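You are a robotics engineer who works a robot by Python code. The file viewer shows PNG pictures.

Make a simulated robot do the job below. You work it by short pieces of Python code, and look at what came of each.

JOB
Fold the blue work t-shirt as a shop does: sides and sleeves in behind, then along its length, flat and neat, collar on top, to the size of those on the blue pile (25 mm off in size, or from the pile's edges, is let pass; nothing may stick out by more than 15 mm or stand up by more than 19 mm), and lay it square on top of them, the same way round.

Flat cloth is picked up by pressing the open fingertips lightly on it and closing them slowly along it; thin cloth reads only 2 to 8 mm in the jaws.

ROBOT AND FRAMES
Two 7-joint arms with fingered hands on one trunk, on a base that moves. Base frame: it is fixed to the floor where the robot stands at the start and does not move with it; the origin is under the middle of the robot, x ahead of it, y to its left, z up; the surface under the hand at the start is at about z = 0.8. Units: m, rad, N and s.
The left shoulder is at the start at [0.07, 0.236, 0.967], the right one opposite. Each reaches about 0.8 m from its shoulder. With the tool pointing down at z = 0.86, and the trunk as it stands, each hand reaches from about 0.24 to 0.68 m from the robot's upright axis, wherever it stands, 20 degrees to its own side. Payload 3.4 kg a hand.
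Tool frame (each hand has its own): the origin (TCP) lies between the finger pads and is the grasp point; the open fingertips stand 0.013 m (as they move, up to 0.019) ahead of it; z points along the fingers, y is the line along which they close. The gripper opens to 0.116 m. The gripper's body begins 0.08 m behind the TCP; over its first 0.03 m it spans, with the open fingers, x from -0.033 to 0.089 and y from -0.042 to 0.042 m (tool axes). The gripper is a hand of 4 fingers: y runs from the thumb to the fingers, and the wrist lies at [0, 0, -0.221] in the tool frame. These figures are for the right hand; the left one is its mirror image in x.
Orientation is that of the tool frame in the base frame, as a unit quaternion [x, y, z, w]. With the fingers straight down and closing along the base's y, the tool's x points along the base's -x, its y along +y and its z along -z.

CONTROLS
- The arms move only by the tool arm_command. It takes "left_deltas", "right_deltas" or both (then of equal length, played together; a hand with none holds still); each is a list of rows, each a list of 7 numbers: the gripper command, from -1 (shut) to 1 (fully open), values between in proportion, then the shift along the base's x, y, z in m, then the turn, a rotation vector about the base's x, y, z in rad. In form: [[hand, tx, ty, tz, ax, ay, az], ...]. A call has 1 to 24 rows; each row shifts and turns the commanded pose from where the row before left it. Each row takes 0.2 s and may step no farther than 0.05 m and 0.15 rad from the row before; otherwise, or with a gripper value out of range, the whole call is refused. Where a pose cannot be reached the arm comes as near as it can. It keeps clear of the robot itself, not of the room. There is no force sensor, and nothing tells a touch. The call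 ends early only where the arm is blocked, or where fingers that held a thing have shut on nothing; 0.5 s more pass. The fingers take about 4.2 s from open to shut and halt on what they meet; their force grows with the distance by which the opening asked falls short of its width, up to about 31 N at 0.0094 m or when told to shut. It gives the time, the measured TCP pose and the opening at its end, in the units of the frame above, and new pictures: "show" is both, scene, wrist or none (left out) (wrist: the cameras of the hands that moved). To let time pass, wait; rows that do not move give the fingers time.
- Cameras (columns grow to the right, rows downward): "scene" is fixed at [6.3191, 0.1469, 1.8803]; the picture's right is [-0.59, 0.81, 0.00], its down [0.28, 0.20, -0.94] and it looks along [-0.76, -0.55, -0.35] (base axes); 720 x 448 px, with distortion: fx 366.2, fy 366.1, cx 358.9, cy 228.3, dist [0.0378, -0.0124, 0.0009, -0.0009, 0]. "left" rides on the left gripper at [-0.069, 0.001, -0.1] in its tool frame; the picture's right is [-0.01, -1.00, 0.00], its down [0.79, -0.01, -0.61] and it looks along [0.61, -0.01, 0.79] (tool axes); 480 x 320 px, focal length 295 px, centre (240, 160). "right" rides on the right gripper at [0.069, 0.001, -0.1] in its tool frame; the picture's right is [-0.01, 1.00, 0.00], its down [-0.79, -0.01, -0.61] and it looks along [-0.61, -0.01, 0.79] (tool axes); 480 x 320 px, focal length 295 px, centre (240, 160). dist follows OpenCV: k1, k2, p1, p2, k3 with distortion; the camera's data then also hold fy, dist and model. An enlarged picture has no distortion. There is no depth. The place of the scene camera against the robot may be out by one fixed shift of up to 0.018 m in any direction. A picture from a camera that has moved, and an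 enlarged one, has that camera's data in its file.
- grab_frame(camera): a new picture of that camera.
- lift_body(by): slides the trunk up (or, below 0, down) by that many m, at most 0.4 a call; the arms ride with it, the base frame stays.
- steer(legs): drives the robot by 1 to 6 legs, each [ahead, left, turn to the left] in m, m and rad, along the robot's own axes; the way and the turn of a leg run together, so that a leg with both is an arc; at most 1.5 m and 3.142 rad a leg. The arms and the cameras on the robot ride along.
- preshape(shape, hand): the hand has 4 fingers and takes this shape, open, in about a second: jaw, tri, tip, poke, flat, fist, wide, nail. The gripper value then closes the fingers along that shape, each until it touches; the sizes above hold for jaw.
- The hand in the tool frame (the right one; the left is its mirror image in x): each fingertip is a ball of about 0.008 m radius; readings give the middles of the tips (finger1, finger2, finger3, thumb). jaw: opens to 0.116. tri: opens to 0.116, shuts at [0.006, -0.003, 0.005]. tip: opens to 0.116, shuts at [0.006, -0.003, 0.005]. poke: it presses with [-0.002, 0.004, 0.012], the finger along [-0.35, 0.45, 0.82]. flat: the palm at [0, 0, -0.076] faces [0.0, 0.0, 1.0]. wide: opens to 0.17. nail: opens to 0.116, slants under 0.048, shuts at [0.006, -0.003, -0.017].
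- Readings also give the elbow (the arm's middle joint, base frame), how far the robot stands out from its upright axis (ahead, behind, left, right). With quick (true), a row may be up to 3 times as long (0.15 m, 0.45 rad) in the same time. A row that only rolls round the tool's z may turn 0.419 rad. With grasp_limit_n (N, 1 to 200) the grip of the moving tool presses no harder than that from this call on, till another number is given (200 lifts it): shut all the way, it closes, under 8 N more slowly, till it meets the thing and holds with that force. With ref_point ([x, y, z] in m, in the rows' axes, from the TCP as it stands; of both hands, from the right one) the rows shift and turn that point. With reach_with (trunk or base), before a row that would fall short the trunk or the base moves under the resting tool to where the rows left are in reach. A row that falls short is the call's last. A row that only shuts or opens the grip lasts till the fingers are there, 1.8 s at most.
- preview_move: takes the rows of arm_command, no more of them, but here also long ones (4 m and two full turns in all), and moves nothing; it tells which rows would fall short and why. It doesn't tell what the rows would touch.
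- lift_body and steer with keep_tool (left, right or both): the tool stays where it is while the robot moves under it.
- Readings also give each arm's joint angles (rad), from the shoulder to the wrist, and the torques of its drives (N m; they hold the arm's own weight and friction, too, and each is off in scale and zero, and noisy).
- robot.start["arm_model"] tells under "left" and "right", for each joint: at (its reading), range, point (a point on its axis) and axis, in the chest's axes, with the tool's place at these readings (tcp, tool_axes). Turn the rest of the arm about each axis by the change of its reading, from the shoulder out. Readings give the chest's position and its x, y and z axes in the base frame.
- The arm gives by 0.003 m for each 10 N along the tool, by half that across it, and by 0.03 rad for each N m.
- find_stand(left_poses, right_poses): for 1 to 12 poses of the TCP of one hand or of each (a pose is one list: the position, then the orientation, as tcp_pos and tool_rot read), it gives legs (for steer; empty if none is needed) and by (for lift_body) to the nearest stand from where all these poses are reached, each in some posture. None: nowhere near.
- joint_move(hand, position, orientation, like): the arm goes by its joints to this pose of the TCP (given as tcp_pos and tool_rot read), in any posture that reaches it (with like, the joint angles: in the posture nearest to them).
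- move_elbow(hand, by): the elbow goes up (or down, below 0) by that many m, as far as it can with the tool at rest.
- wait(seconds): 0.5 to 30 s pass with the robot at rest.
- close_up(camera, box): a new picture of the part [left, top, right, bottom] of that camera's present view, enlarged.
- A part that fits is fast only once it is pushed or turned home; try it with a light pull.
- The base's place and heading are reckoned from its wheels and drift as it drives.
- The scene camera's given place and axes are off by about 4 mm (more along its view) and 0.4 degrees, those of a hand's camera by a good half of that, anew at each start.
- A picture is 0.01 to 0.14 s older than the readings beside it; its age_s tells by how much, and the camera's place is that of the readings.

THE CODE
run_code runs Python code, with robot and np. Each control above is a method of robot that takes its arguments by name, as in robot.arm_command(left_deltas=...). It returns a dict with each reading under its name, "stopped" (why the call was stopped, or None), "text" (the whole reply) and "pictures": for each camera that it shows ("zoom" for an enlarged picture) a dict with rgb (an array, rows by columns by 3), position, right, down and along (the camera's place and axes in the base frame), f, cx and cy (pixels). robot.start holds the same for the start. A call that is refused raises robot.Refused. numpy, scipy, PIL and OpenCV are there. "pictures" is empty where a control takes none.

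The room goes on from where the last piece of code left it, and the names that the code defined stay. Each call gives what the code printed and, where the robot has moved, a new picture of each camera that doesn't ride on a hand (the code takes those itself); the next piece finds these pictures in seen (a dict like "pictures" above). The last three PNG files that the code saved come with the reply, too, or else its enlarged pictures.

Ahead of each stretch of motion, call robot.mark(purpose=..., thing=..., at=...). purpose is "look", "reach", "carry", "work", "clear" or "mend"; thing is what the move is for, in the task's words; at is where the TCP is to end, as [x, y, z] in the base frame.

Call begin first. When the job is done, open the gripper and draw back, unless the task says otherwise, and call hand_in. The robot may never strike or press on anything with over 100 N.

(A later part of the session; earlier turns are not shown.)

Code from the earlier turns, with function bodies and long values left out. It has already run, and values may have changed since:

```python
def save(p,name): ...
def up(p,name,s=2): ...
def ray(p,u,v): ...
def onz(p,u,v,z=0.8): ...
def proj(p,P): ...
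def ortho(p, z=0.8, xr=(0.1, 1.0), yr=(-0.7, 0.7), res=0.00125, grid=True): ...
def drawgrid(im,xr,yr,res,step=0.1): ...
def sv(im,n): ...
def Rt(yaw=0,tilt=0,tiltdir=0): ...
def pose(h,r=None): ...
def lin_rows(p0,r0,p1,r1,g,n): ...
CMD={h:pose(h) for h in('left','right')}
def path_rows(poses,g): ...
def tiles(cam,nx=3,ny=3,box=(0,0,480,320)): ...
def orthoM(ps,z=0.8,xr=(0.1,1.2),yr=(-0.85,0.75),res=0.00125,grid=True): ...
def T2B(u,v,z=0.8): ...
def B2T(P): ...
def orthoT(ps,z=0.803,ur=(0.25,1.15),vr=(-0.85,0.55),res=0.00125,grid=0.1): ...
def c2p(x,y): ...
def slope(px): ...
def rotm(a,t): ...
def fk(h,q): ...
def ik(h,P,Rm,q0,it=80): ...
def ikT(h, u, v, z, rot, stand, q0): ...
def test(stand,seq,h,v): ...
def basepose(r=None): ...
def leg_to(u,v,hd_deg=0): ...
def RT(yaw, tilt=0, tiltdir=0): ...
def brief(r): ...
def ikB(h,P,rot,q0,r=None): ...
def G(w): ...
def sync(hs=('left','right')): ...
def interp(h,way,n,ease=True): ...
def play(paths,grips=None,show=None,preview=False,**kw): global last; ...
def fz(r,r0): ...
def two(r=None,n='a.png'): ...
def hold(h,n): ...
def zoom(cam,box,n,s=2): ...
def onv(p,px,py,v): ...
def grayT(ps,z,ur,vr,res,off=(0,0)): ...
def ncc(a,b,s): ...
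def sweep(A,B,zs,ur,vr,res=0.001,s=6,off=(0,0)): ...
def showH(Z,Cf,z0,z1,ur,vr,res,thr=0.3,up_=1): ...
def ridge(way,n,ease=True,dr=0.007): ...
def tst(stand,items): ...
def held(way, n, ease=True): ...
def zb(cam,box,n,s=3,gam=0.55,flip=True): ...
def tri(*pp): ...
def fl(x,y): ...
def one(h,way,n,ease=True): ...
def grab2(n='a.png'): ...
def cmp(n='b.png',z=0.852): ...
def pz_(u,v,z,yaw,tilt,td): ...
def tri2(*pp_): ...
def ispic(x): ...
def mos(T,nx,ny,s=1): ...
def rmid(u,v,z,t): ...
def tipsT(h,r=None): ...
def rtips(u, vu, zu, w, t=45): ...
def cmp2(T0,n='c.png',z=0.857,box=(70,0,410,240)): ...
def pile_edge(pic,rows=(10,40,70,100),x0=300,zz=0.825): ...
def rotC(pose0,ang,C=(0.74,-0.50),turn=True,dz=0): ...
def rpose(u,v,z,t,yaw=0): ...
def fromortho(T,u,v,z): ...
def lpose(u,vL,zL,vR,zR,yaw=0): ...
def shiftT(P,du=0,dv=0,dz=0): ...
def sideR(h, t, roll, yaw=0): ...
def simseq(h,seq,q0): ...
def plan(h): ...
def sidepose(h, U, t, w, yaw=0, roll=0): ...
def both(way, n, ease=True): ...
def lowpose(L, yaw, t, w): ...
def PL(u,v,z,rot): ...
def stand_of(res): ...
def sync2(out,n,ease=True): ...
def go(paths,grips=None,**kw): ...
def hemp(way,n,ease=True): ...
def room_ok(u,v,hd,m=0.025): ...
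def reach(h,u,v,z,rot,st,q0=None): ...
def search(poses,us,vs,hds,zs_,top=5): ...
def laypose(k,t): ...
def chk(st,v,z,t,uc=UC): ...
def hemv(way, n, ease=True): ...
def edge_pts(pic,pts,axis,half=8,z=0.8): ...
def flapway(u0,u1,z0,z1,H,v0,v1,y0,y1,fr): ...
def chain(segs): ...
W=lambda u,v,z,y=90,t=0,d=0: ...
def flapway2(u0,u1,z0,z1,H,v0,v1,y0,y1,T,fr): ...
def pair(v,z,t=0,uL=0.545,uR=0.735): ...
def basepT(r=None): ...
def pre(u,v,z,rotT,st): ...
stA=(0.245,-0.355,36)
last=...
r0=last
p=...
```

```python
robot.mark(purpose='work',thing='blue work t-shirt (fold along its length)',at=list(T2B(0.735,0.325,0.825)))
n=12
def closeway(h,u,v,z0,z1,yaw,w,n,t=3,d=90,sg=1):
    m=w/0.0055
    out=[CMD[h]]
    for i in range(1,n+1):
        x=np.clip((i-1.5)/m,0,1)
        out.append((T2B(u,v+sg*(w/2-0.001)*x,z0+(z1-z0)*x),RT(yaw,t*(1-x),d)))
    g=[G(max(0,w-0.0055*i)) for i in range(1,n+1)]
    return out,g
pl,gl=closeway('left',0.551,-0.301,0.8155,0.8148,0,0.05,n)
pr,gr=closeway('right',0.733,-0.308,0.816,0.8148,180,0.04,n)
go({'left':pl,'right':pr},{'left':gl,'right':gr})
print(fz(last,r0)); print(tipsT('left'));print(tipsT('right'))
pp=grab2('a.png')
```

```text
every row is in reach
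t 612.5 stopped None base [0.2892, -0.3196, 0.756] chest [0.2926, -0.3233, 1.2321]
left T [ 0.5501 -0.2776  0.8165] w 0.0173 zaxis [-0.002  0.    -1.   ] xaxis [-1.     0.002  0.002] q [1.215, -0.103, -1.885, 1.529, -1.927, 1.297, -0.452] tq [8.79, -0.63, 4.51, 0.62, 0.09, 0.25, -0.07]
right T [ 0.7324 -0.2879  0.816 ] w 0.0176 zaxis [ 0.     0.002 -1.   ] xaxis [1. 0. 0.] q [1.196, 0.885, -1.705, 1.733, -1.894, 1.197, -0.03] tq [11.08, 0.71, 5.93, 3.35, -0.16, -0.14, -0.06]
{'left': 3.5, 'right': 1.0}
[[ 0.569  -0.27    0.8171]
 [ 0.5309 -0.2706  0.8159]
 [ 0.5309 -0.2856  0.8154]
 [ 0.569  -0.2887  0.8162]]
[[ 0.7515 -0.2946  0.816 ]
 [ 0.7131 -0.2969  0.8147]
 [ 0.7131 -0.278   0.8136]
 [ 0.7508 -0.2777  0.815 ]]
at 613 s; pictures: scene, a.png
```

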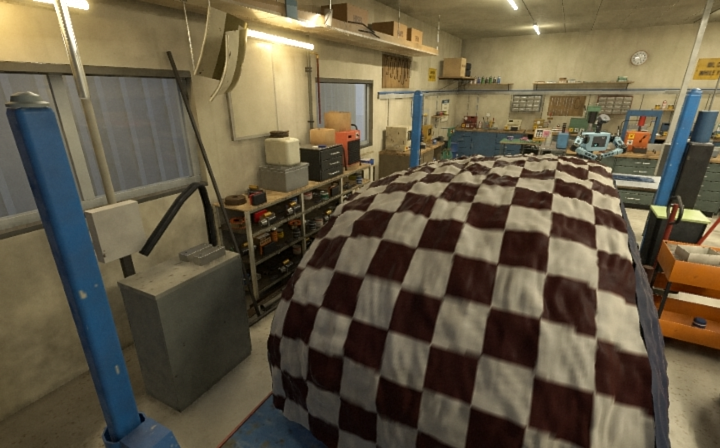

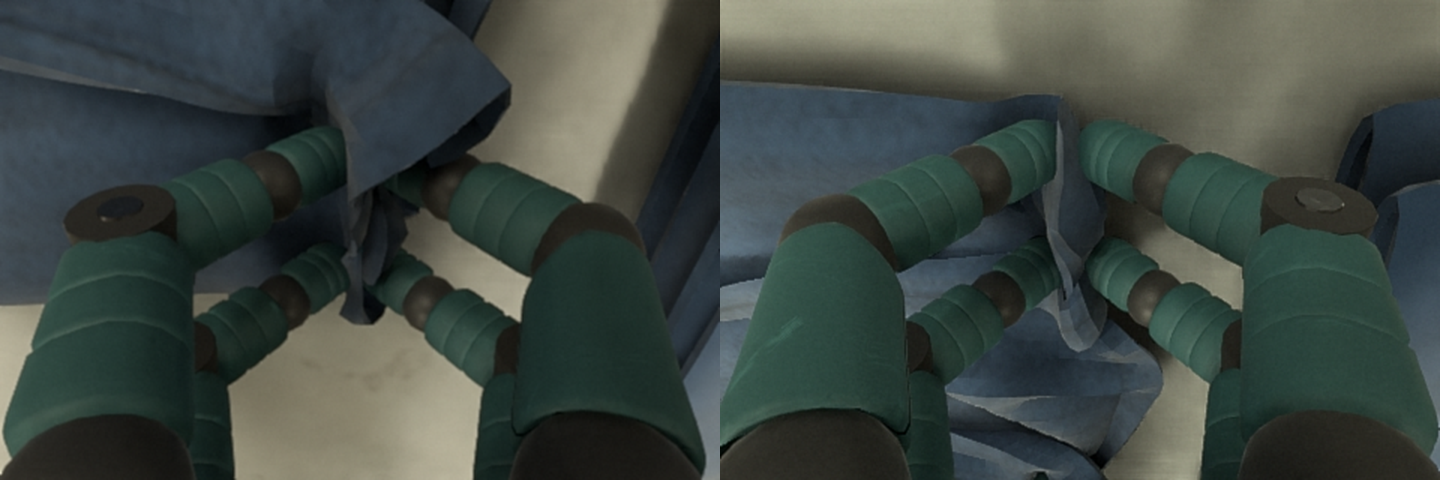

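```python
def hw(dv,dz,t=0):
    return {'left':W(0.551,-0.277+dv-0.009*max(0,dv-0.29)/0.29*2,0.815+dz,0,t,90),'right':W(0.733,-0.289+dv+0.003*min(1,dv/0.29),0.815+dz,180,t,90)}
def hways(lst):
    ws=[hw(*x) for x in lst]; return {h:[w[h] for w in ws] for h in('left','right')}
p=sync2(hways([(0.015,0.03,2),(0.075,0.10,6)]),6)
go(p)
pp=grab2('a.png')
```

```text
every row is in reach
t 614.3 stopped None base [0.2892, -0.3196, 0.756] chest [0.2934, -0.322, 1.2328]
left T [ 0.5507 -0.2018  0.9154] w 0.0169 zaxis [ 0.003  0.1   -0.995] xaxis [-1.    -0.003 -0.003] q [1.44, 0.096, -1.758, 1.784, -1.794, 1.494, -0.464] tq [10.55, -1.03, 6.31, 0.24, 0.08, 0.12, -0.02]
right T [ 0.7331 -0.2125  0.915 ] w 0.0173 zaxis [-0.001  0.102 -0.995] xaxis [ 1.     0.001 -0.001] q [1.356, 0.792, -1.597, 1.747, -1.758, 1.319, 0.016] tq [13.65, -0.57, 7.54, 2.82, 0.08, 0.01, -0.18]
at 614 s; pictures: scene, a.png
```

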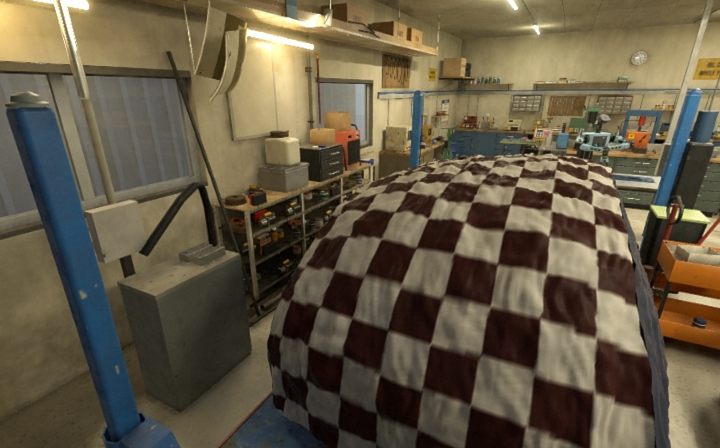

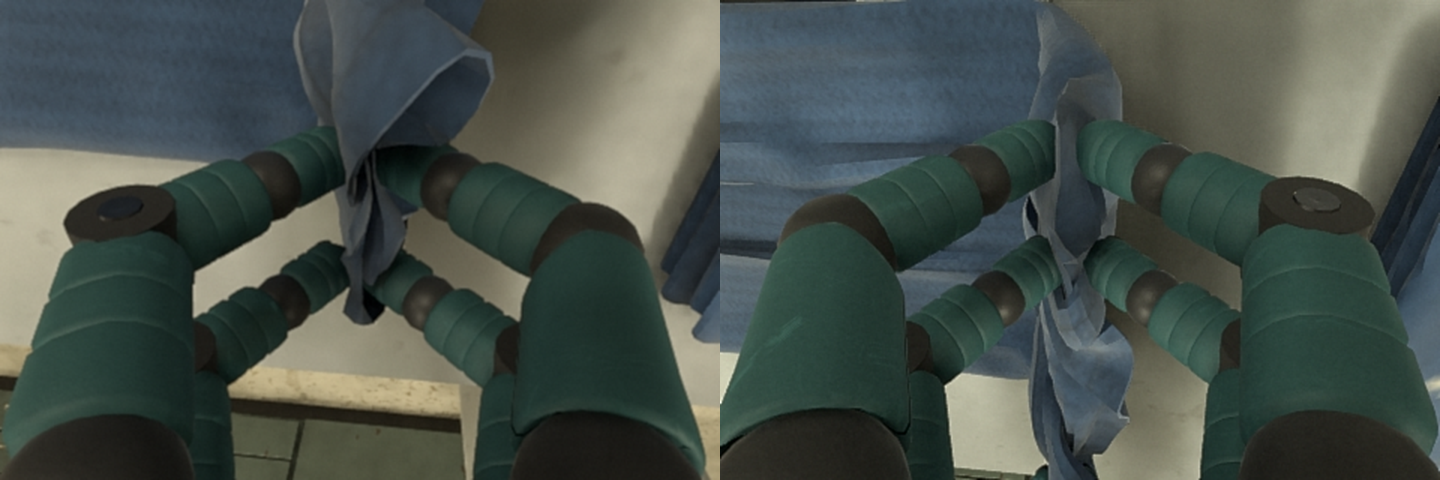

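```python
def hw(dv,dz,t=0):
    k=min(1,dv/0.29)
    return {'left':W(0.551-0.002*k,-0.277+dv-0.018*max(0,dv-0.29)/0.29,0.815+dz,0,t,90),'right':W(0.733+0.004*k,-0.289+dv+0.003*k,0.815+dz,180,t,90)}
p=sync2(hways([(0.25,0.268,13),(0.30,0.275,15)]),10)
go(p)
pp=grab2('a.png')
zoom('scene',[580,140,680,200],'c.png')
```

```text
every row is in reach
t 618.4 stopped None base [0.2892, -0.3196, 0.756] chest [0.2926, -0.3201, 1.2328]
left T [0.5488 0.0228 1.0909] w 0.0166 zaxis [ 0.     0.257 -0.967] xaxis [-1.     0.002  0.   ] q [1.766, 0.593, -1.567, 1.82, -1.606, 1.787, -0.984] tq [10.9, -0.41, 6.73, -1.67, -0.12, 0.18, -0.05]
right T [0.737  0.015  1.0904] w 0.0169 zaxis [ 0.     0.258 -0.966] xaxis [ 1. -0.  0.] q [1.646, -0.002, -1.405, 0.735, -1.59, 1.478, -0.216] tq [17.2, -0.4, 5.09, 2.38, 0.03, -0.24, -0.15]
at 618 s; pictures: scene, a.png, c.png
```

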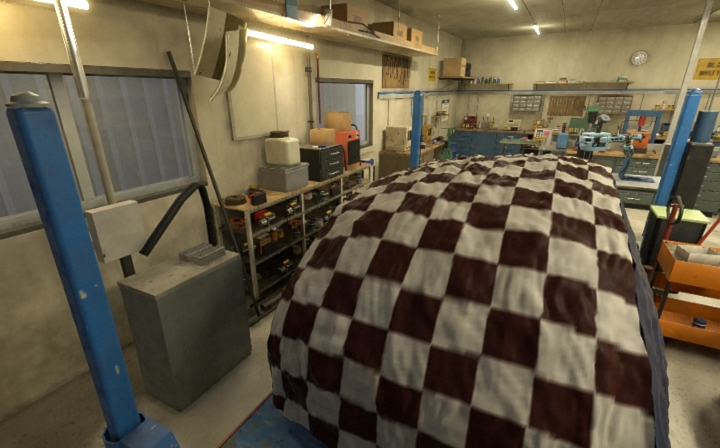

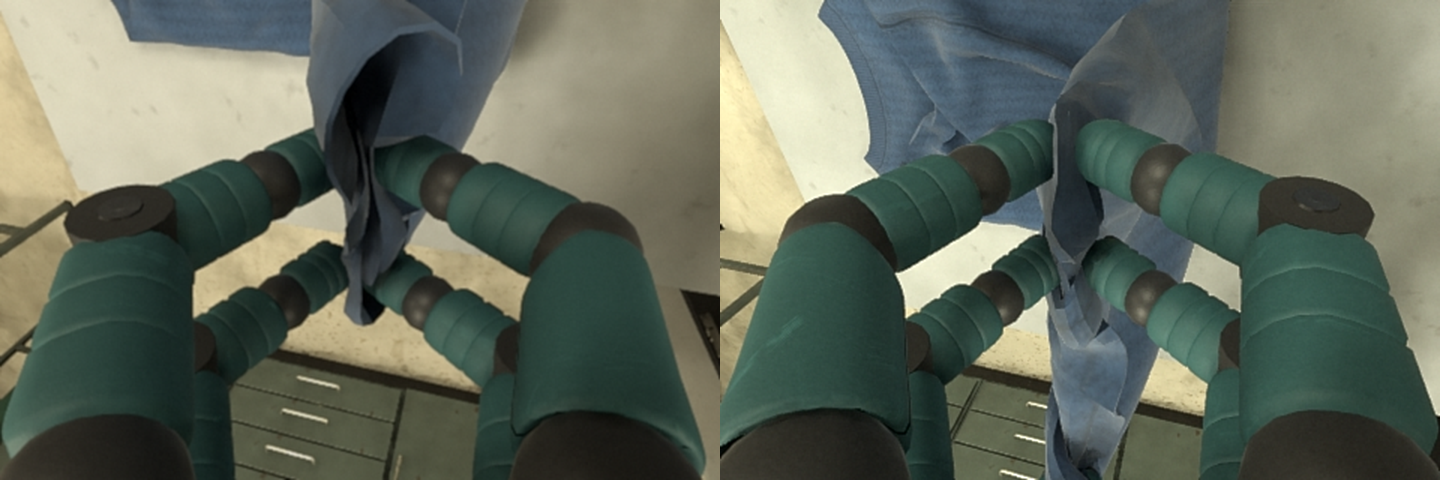

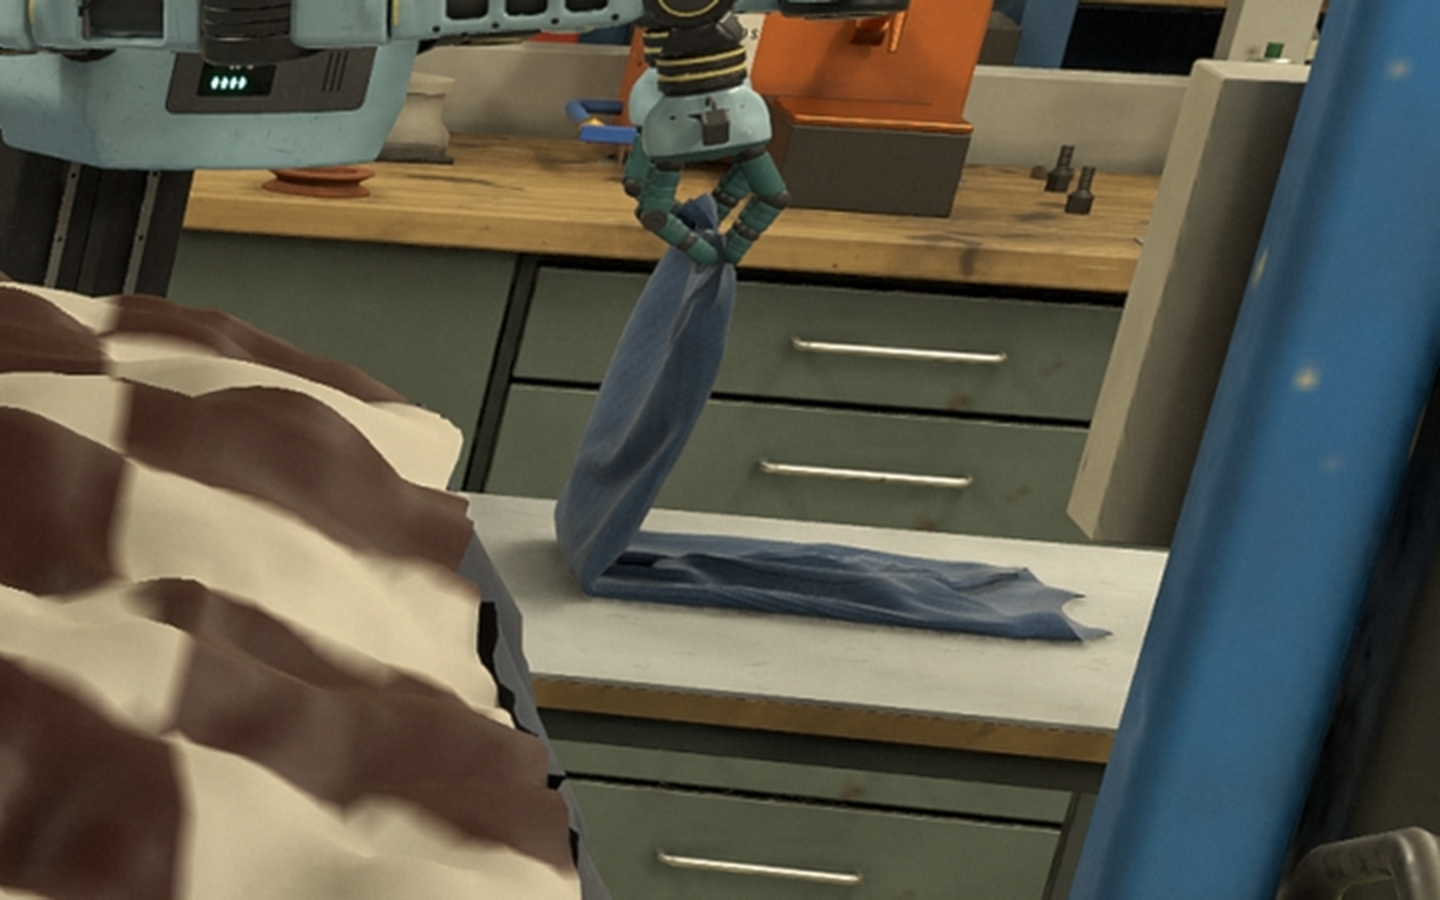

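```python
zs_=zoom('scene',[612,160,664,192],'c.png',2)
print(zs_['rgb'].shape)
B1=tiles('right',3,3); A1=tiles('left',3,3)
ur=(0.42,0.85);vr=(-0.15,0.45)
sv(np.hstack([orthoT(A1,0.806,ur,vr,0.00075,0.025),orthoT(B1,0.806,ur,vr,0.00075,0.025)]),'b.png')
```

```text
(450, 720, 3)
at 618 s; pictures: c.png, b.png
```

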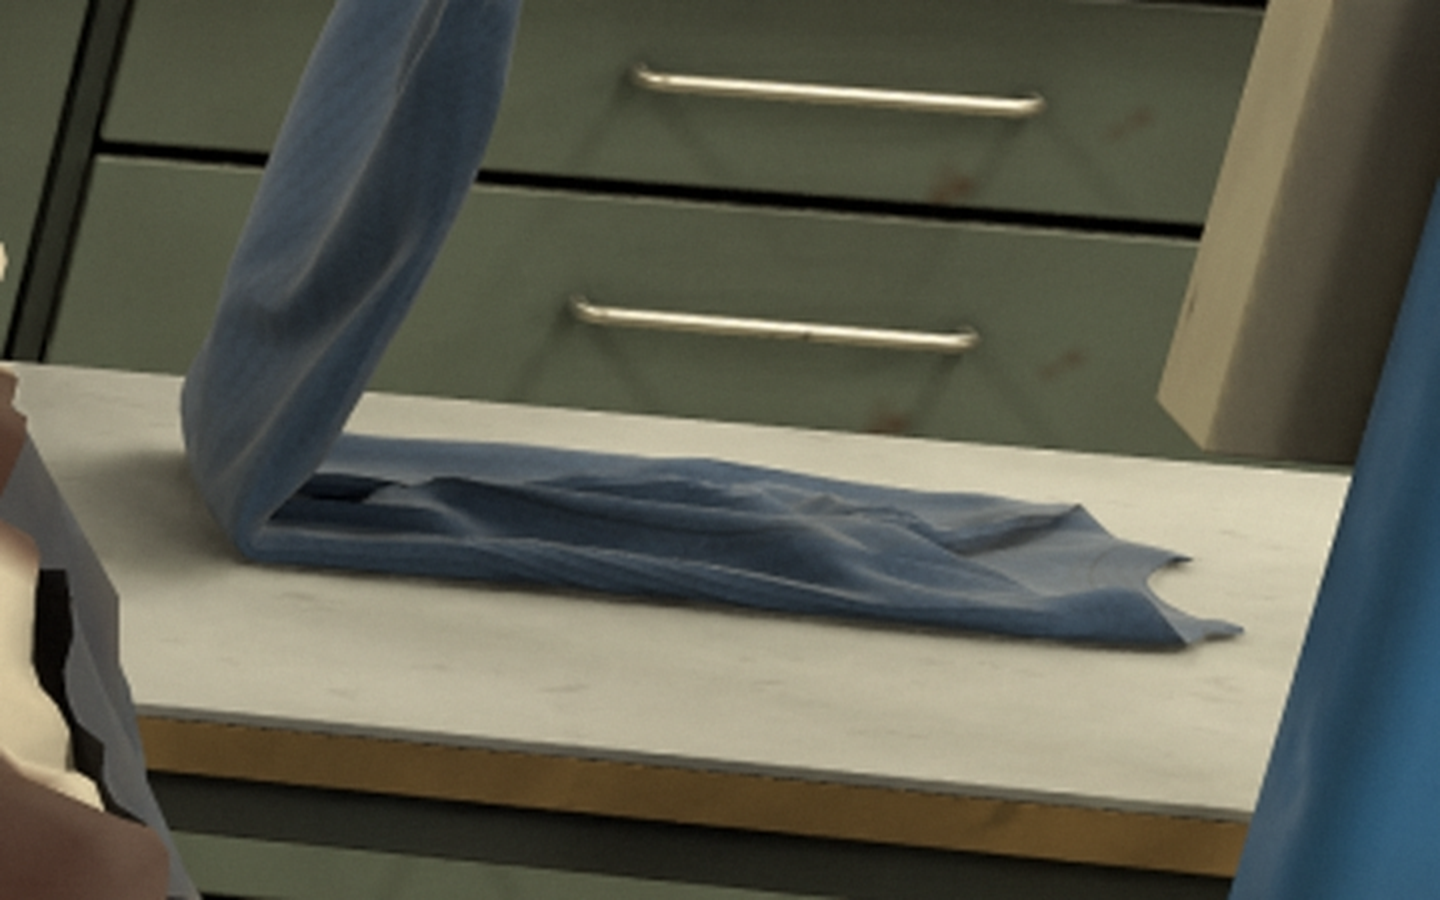

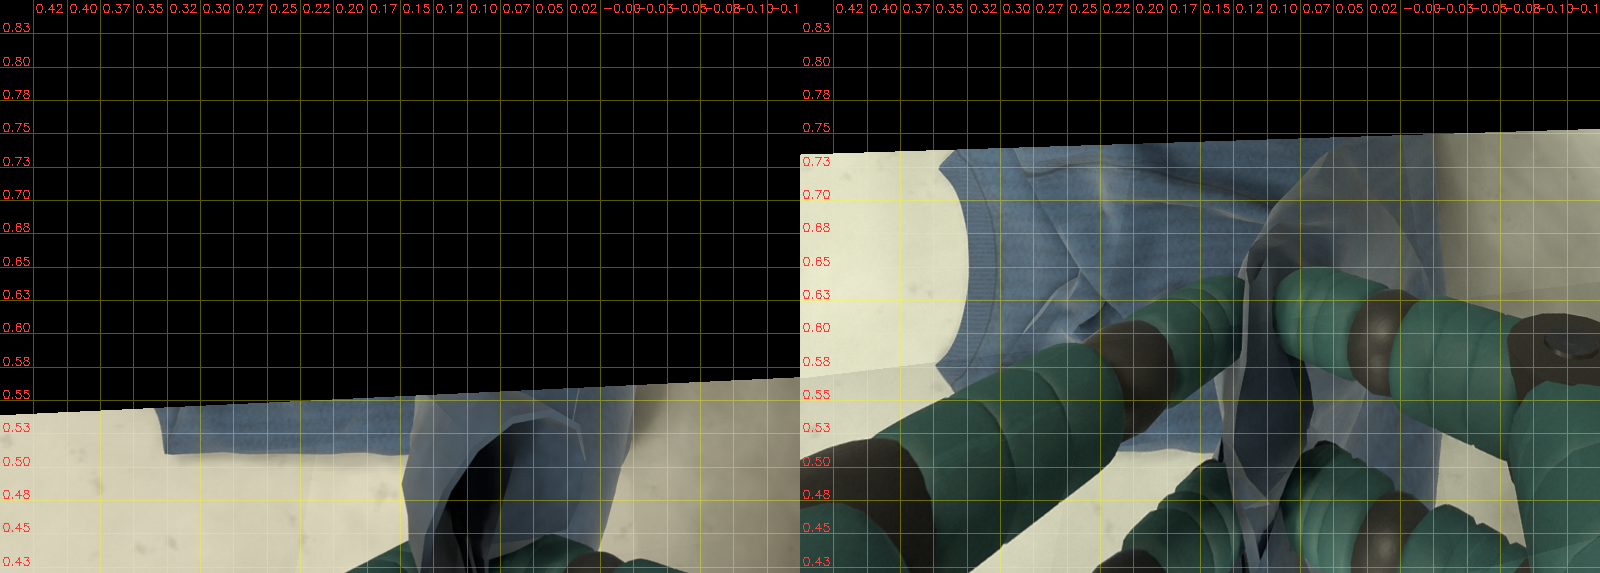

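```python
def onu(p,x,y,u):
    o,d=ray(p,x,y); oT=B2T(o); dT=B2T(o+d)-oT; return (oT+dT*(u-oT[0])/dT[0]).round(3)
for n_,x,y,u in(('far tip',1243,630,0.722),('far sh',1185,645,0.765),('fold far',243,555,0.77),('near tip',1190,558,0.575),('near sh',1080,506,0.51),('fold near?',182,420,0.52)):
    print(n_,onu(zs_,x/2,y/2,u))
```

```text
far tip [0.722 0.373 0.844]
far sh [0.765 0.346 0.844]
fold far [0.77  0.007 0.848]
near tip [0.575 0.377 0.847]
near sh [0.51  0.345 0.854]
fold near? [0.52  0.005 0.86 ]
at 618 s; pictures: none, as the robot has not moved
```

```python
o=search(pair(0.02,1.095,15,0.549,0.737)+pair(0.10,1.075,5,0.549,0.737)+pair(0.28,0.822,0,0.549,0.737)+pair(0.31,0.822,0,0.535,0.75),(0.17,0.21,0.25),(-0.09,-0.06,-0.03,0,0.03),(20,28,36,44),(1.233,),6)
```

```text
0 stands
at 618 s; pictures: none, as the robot has not moved
```

```python
for st in [(0.25,-0.06,36,1.233),(0.25,-0.03,36,1.233),(0.25,0.0,36,1.233),(0.25,-0.06,44,1.233),(0.22,-0.06,36,1.233),(0.25,-0.06,36,1.15),(0.25,-0.03,40,1.15)]:
    out=[]
    for ps in (pair(0.02,1.095,15,0.549,0.737),pair(0.02,1.095,0,0.549,0.737),pair(0.10,1.075,0,0.549,0.737),pair(0.28,0.822,0,0.549,0.737),pair(0.31,0.822,0,0.535,0.75)):
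        for h,u,v,z,rot in ps:
            r=reach(h,u,v,z,rot,st); out.append('--' if r is None else '%.2f/%.2f'%(r[1],r[2]))
    print(st,out)
```

```text
(0.25, -0.06, 36, 1.233) ['0.15/0.44', '0.46/0.35', '0.34/0.42', '0.38/0.38', '0.58/0.39', '0.46/0.43', '0.77/0.44', '--', '0.78/0.44', '--']
(0.25, -0.03, 36, 1.233) ['0.05/0.46', '0.40/0.34', '0.25/0.43', '0.35/0.37', '0.49/0.40', '0.44/0.41', '0.77/0.44', '--', '0.77/0.43', '--']
(0.25, 0.0, 36, 1.233) ['--', '0.35/0.32', '0.15/0.45', '0.31/0.35', '0.40/0.41', '0.42/0.39', '0.75/0.43', '--', '0.77/0.42', '--']
(0.25, -0.06, 44, 1.233) ['--', '0.34/0.32', '0.20/0.44', '0.30/0.35', '0.41/0.42', '0.41/0.40', '0.71/0.47', '--', '0.77/0.47', '--']
(0.22, -0.06, 36, 1.233) ['0.10/0.47', '0.55/0.38', '0.28/0.45', '0.37/0.41', '0.51/0.42', '0.45/0.45', '0.78/0.47', '--', '0.78/0.46', '--']
(0.25, -0.06, 36, 1.15) ['0.18/0.46', '0.40/0.38', '0.36/0.44', '0.26/0.41', '0.49/0.42', '0.35/0.45', '0.67/0.41', '--', '0.67/0.41', '--']
(0.25, -0.03, 40, 1.15) ['0.02/0.49', '0.32/0.35', '0.19/0.47', '0.17/0.38', '0.42/0.44', '0.30/0.42', '0.68/0.42', '0.59/0.54', '0.68/0.42', '--']
at 618 s; pictures: none, as the robot has not moved
```

```python
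last=robot.steer(legs=[leg_to(0.25,-0.11,36)],keep_tool='both'); sync(); brief(last); print(basepT())
def hp(v,z,t=0,uL=0.549,uR=0.737,dl=0.008):
    return {'left':W(uL,v+dl,z,0,t,90),'right':W(uR,v,z,180,t,90)}
def hps(lst):
    ws=[hp(*x) for x in lst]; return {h:[w[h] for w in ws] for h in('left','right')}
if not last['stopped']:
    p=sync2(hps([(0.05,1.100,9),(0.10,1.085,2,0.549,0.737,0.004),(0.15,1.052,0,0.549,0.737,0.002)]),7)
    go(p)
zs_=zoom('scene',[606,150,676,194],'c.png',2)
pp=grab2('a.png')
```

```text
t 624.2 stopped None base [0.2569, -0.0787, 0.762] chest [0.2627, -0.074, 1.2327]
left T [0.5458 0.0253 1.0908] w 0.0166 zaxis [-0.001  0.255 -0.967] xaxis [-1.    -0.006 -0.001] q [1.785, -0.061, -1.494, 1.751, -1.447, 1.833, -0.384] tq [9.46, 1.61, 6.5, -1.42, 0.0, 0.24, 0.0]
right T [0.7336 0.0162 1.0893] w 0.0169 zaxis [-0.     0.256 -0.967] xaxis [1.    0.004 0.001] q [1.571, 1.014, -1.344, 1.962, -1.489, 1.52, 0.009] tq [11.82, -0.83, 7.37, 1.72, -0.04, -0.25, -0.11]
(np.float64(0.2434469438141523), np.float64(-0.1136876666466024), np.float64(35.659383988968735))
every row is in reach
t 627.2 stopped None base [0.2569, -0.0787, 0.762] chest [0.2619, -0.0725, 1.2318]
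left T [0.5473 0.1535 1.0517] w 0.0166 zaxis [ 0.004 -0.004 -1.   ] xaxis [-1.    -0.    -0.004] q [1.717, 0.469, -1.587, 1.901, -1.435, 1.571, -0.768] tq [10.53, 0.39, 6.91, -0.73, 0.13, -0.09, -0.07]
right T [0.736  0.1525 1.0522] w 0.0166 zaxis [ 0.002 -0.002 -1.   ] xaxis [1.    0.003 0.002] q [1.609, 0.318, -1.487, 1.223, -1.573, 1.672, -0.038] tq [15.77, -0.92, 6.48, 1.6, -0.15, -0.05, -0.16]
at 627 s; pictures: scene, c.png, a.png
```

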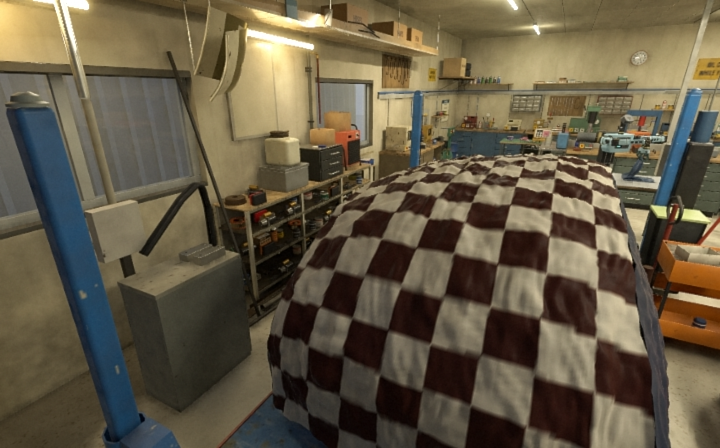

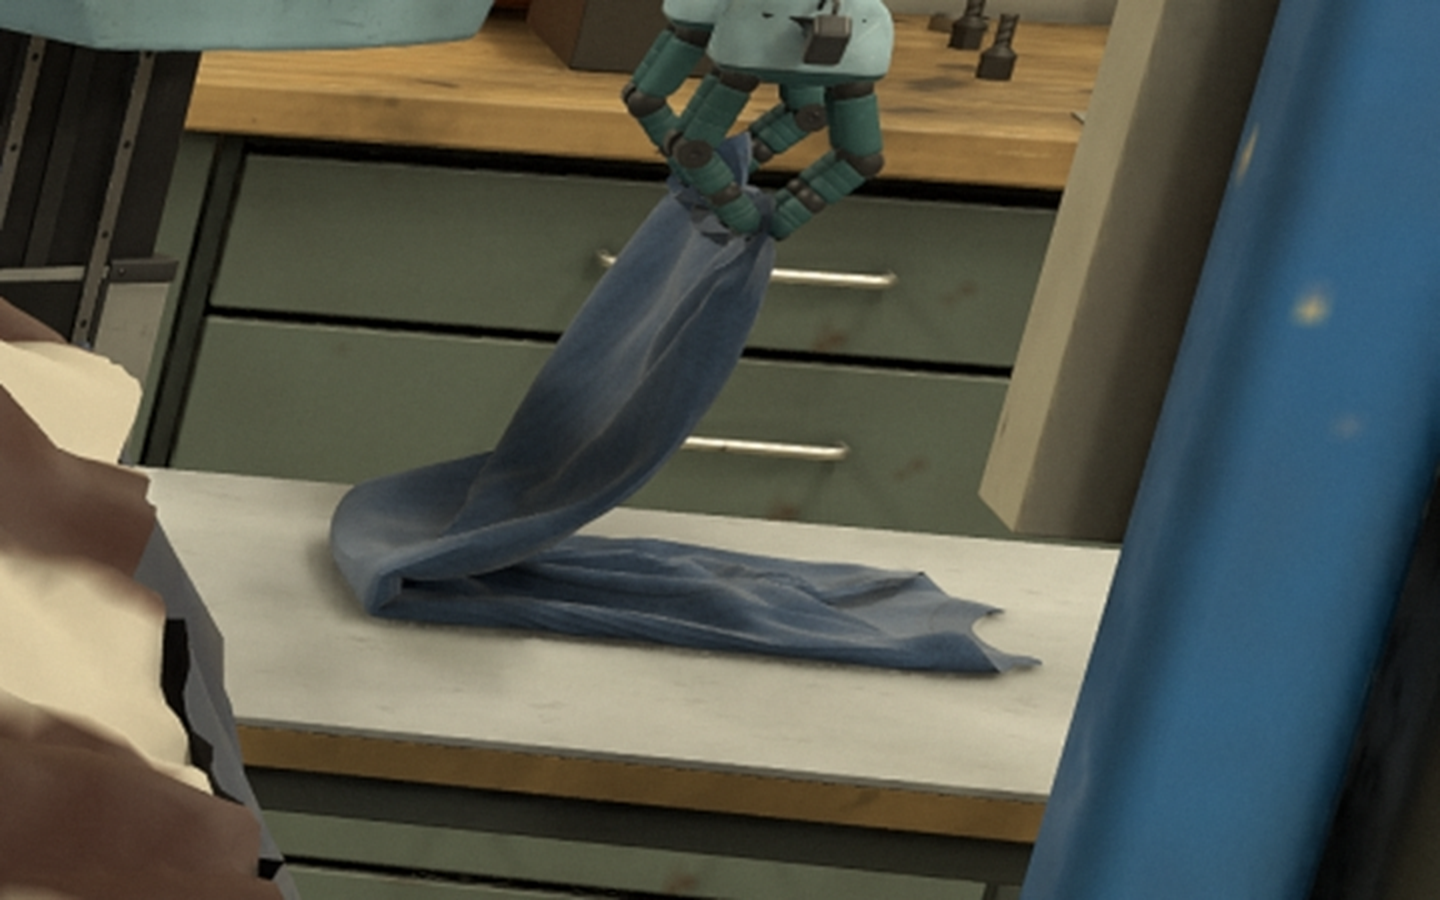

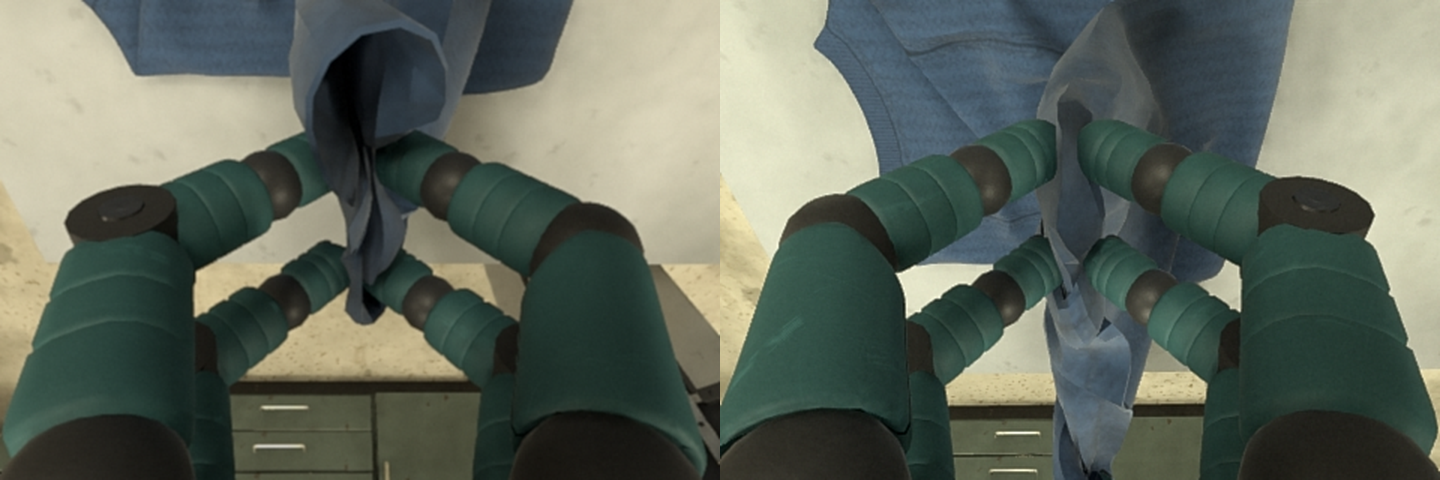

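```python
for n_,x,y,u in(('far tip',1040,662,0.722),('far sh',998,672,0.765),('fold far',368,610,0.77),('near tip',1002,611,0.575),('near sh',920,573,0.51),('fold near?',332,525,0.54)):
    print(n_,onu(zs_,x/2,y/2,u))
B1=tiles('right',3,3); A1=tiles('left',3,3)
ur=(0.42,0.85);vr=(-0.15,0.45)
sv(np.hstack([orthoT(A1,0.81,ur,vr,0.00075,0.025),orthoT(B1,0.81,ur,vr,0.00075,0.025)]),'b.png')
```

```text
far tip [0.722 0.371 0.845]
far sh [0.765 0.345 0.845]
fold far [0.77  0.034 0.849]
near tip [0.575 0.376 0.846]
near sh [0.51  0.343 0.853]
fold near? [0.54  0.036 0.858]
at 627 s; pictures: b.png
```

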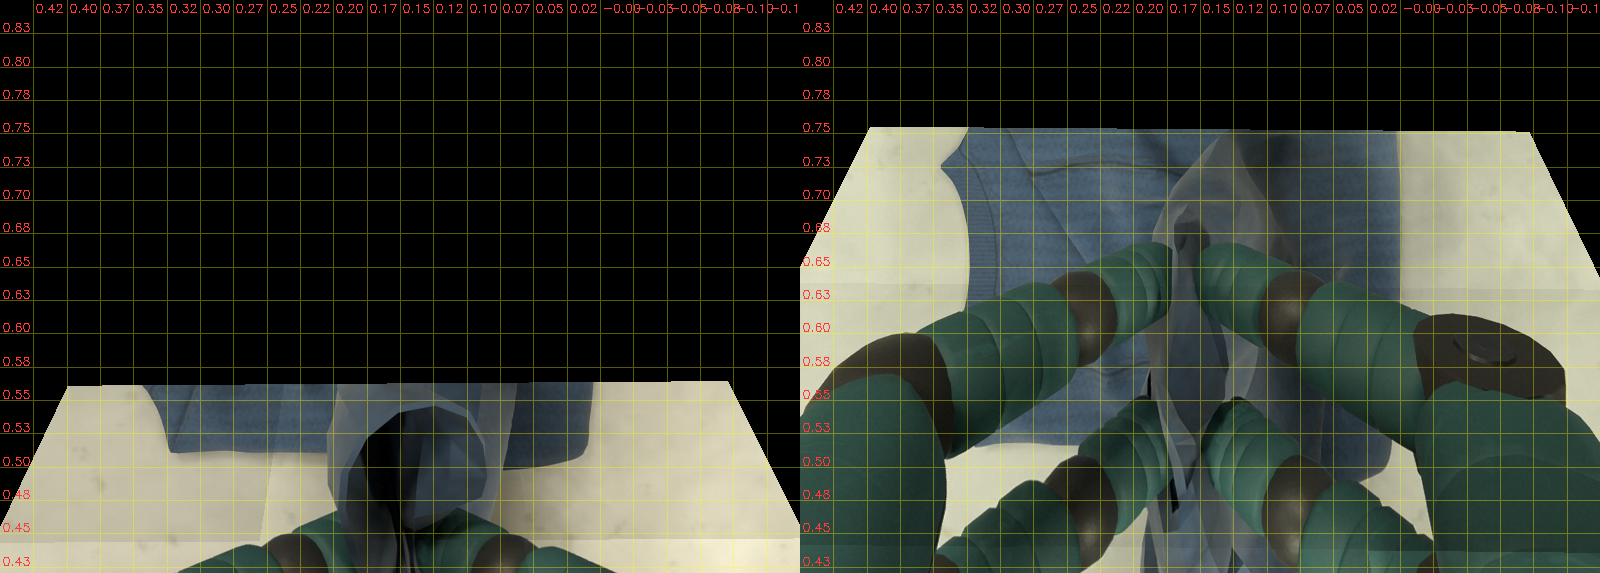

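```python
last=robot.lift_body(by=-0.07); sync(); brief(last)
zs_=zoom('scene',[606,150,676,194],'c.png',2)
B1=tiles('right',3,3); A1=tiles('left',3,3)
sv(np.hstack([orthoT(A1,0.81,ur,vr,0.00075,0.025),orthoT(B1,0.81,ur,vr,0.00075,0.025)]),'b.png')
o=search(pair(0.152,0.982,0,0.549,0.737)+pair(0.28,0.822,0,0.549,0.737)+pair(0.31,0.822,0,0.535,0.75),(0.2,0.25,0.27),(0.0,0.03,0.06,0.09),(30,36,42),(1.162,),6)
```

```text
t 628.7 stopped None base [0.2569, -0.0787, 0.762] chest [0.262, -0.0725, 1.1628]
left T [0.5479 0.1537 0.9827] w 0.0166 zaxis [ 0.002 -0.004 -1.   ] xaxis [-1.    -0.    -0.002] q [1.724, 0.469, -1.593, 1.899, -1.429, 1.567, -0.771] tq [11.24, -0.19, 6.94, -1.47, 0.09, 0.02, -0.01]
right T [0.7358 0.1525 0.9831] w 0.0166 zaxis [ 0.002 -0.002 -1.   ] xaxis [1.    0.003 0.002] q [1.609, 0.318, -1.487, 1.225, -1.573, 1.672, -0.037] tq [16.47, -1.12, 6.86, 2.13, -0.04, 0.09, -0.07]
15 stands
   (np.float64(0.3), 0.27, 0.06, 42, 1.162) [(0.41, -0.5), (0.34, 0.1), (0.41, -0.7), (0.45, 0.1), (0.39, -0.7), (0.48, 0.1)]
   (np.float64(0.29), 0.27, 0.03, 42, 1.162) [(0.4, -0.5), (0.36, 0.1), (0.41, -0.8), (0.48, 0.1), (0.4, -0.8), (0.51, 0.0)]
   (np.float64(0.26), 0.25, 0.06, 42, 1.162) [(0.43, -0.5), (0.36, 0.0), (0.42, -0.7), (0.46, 0.1), (0.41, -0.8), (0.49, -0.0)]
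   (np.float64(0.24), 0.25, 0.03, 42, 1.162) [(0.42, -0.6), (0.38, 0.1), (0.43, -0.8), (0.49, 0.0), (0.42, -0.9), (0.52, -0.1)]
   (np.float64(0.18), 0.2, 0.09, 36, 1.162) [(0.47, -0.5), (0.41, -0.2), (0.45, -0.7), (0.5, -0.2), (0.44, -0.7), (0.53, -0.3)]
   (np.float64(0.17), 0.25, 0.09, 42, 1.162) [(0.44, -0.5), (0.34, 0.0), (0.43, -0.7), (0.44, 0.1), (0.41, -0.7), (0.47, 0.0)]
at 630 s; pictures: scene, c.png, b.png
```

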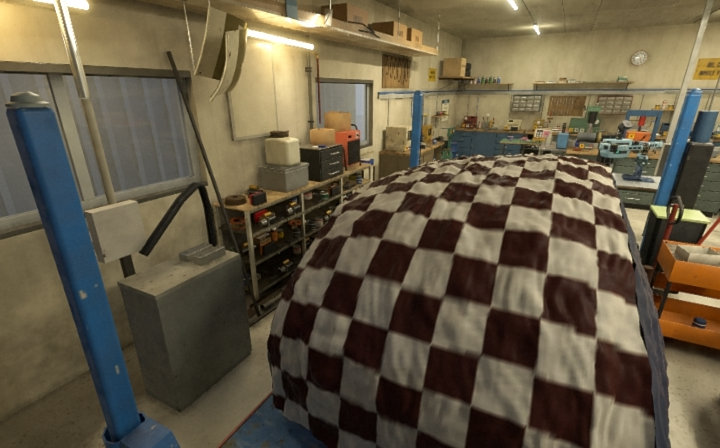

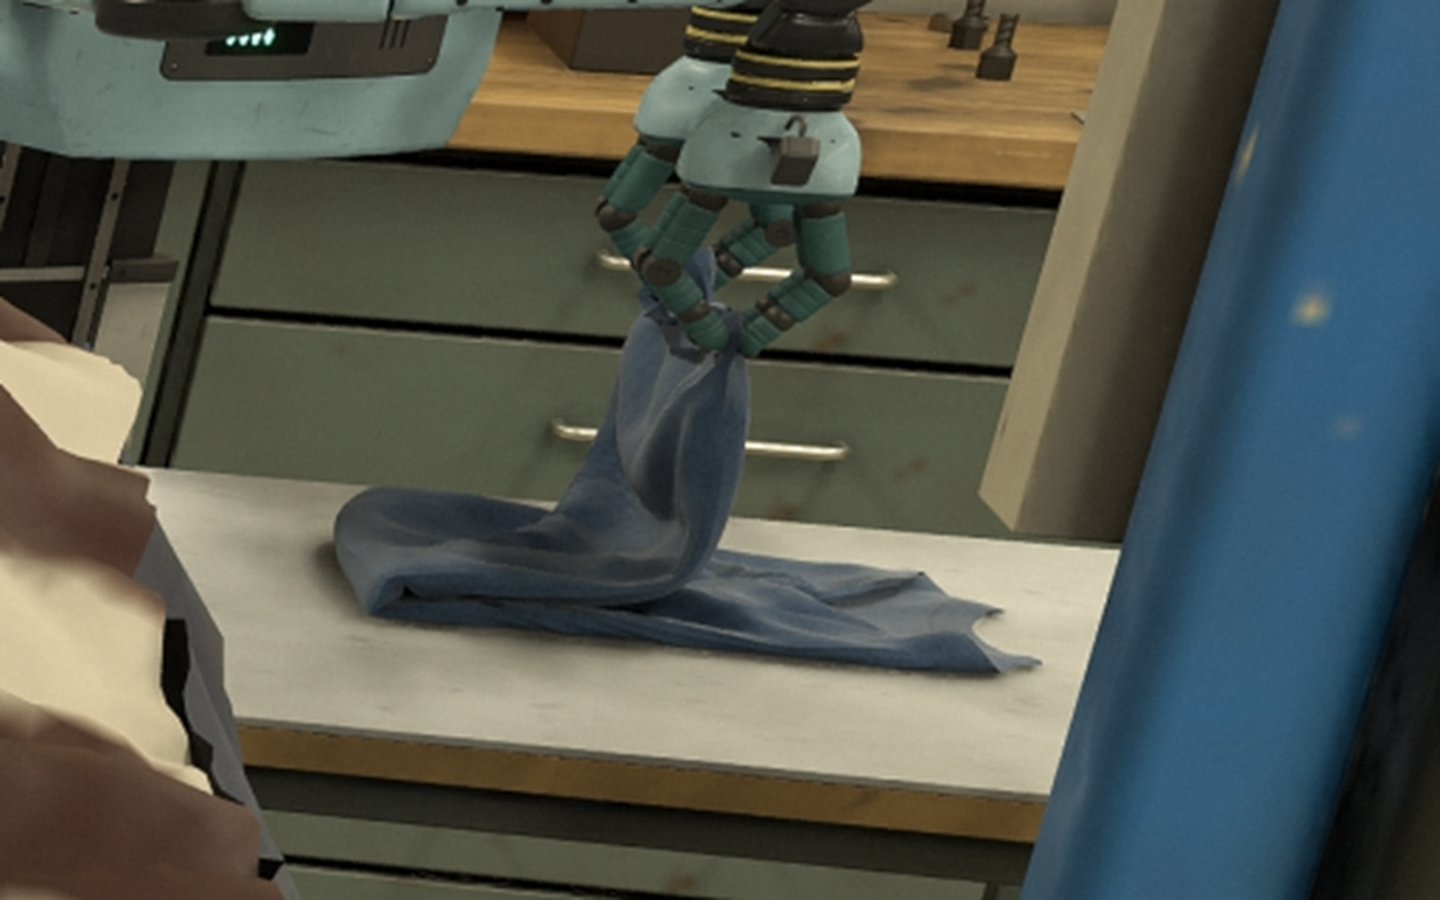

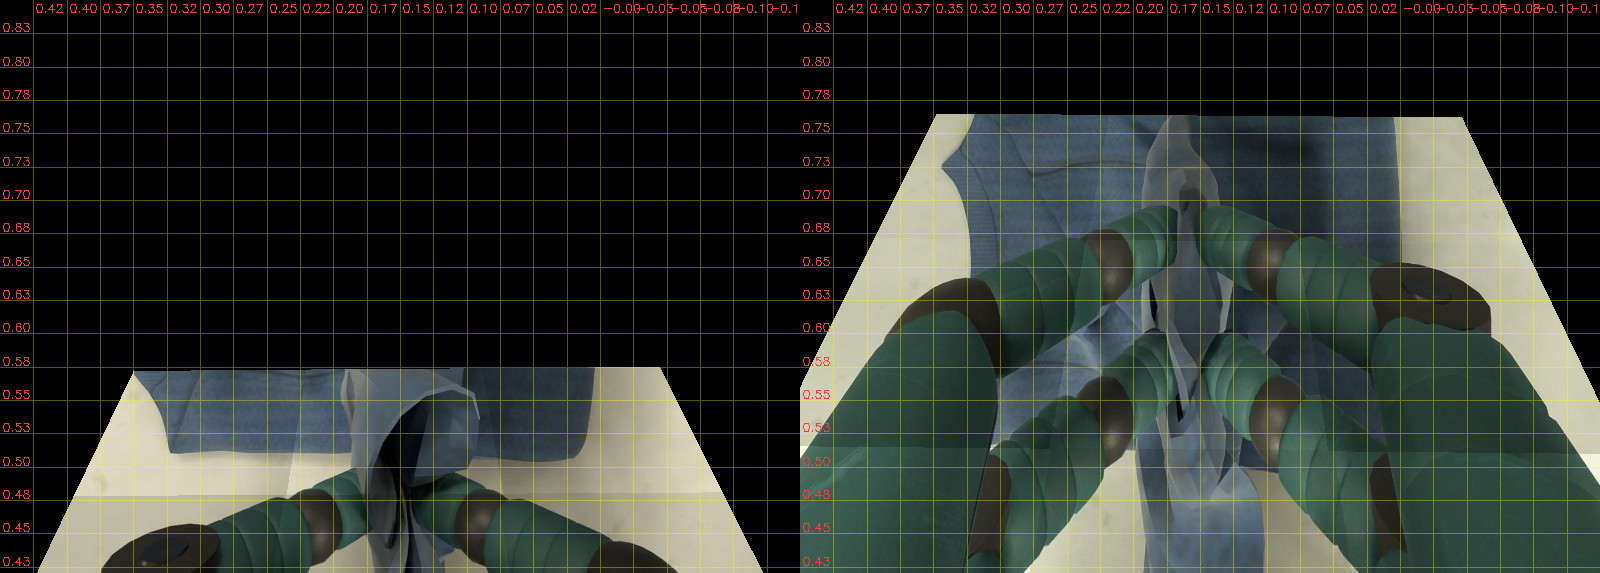

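```python
print(room_ok(0.255,0.065,41))
last=robot.steer(legs=[leg_to(0.255,0.065,41)],keep_tool='both'); sync(); brief(last); print(basepT())
if not last['stopped']:
    p=sync2(hps([(0.20,0.94,-8,0.549,0.737,0),(0.25,0.885,-16,0.549,0.737,-0.004)]),7)
    go(p)
zs_=zoom('scene',[606,150,676,194],'c.png',2)
pp=grab2('a.png')
```

```text
True
t 636.5 stopped None base [0.2474, 0.1102, 0.86] chest [0.2483, 0.1099, 1.163]
left T [0.5501 0.1572 0.9819] w 0.0166 zaxis [ 0.004 -0.002 -1.   ] xaxis [-1.     0.004 -0.004] q [1.74, -0.131, -1.552, 1.737, -1.412, 1.538, -0.424] tq [8.96, 1.64, 7.1, -1.55, 0.18, 0.06, -0.07]
right T [0.7381 0.1557 0.9821] w 0.0166 zaxis [ 0.004 -0.    -1.   ] xaxis [1.    0.    0.004] q [1.557, 1.148, -1.419, 2.068, -1.515, 1.696, 0.066] tq [10.51, -1.13, 6.98, 1.31, -0.05, 0.16, -0.14]
(np.float64(0.26032919593246373), np.float64(0.07469611599780088), np.float64(41.2743703812508))
every row is in reach
t 638.4 stopped None base [0.2473, 0.1102, 0.86] chest [0.2478, 0.1118, 1.163]
left T [0.5487 0.2469 0.8852] w 0.0162 zaxis [ 0.    -0.272 -0.962] xaxis [-1.     0.004 -0.001] q [1.468, 0.29, -1.67, 1.843, -1.513, 1.269, -0.764] tq [9.87, -0.11, 6.77, 0.56, 0.22, -0.27, -0.06]
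right T [0.7361 0.2507 0.8851] w 0.0158 zaxis [-0.004 -0.278 -0.961] xaxis [ 1.    -0.003 -0.003] q [1.44, 0.578, -1.587, 1.511, -1.649, 1.756, 0.087] tq [14.08, -0.65, 6.81, 2.85, -0.09, 0.33, -0.05]
at 639 s; pictures: scene, c.png, a.png
```

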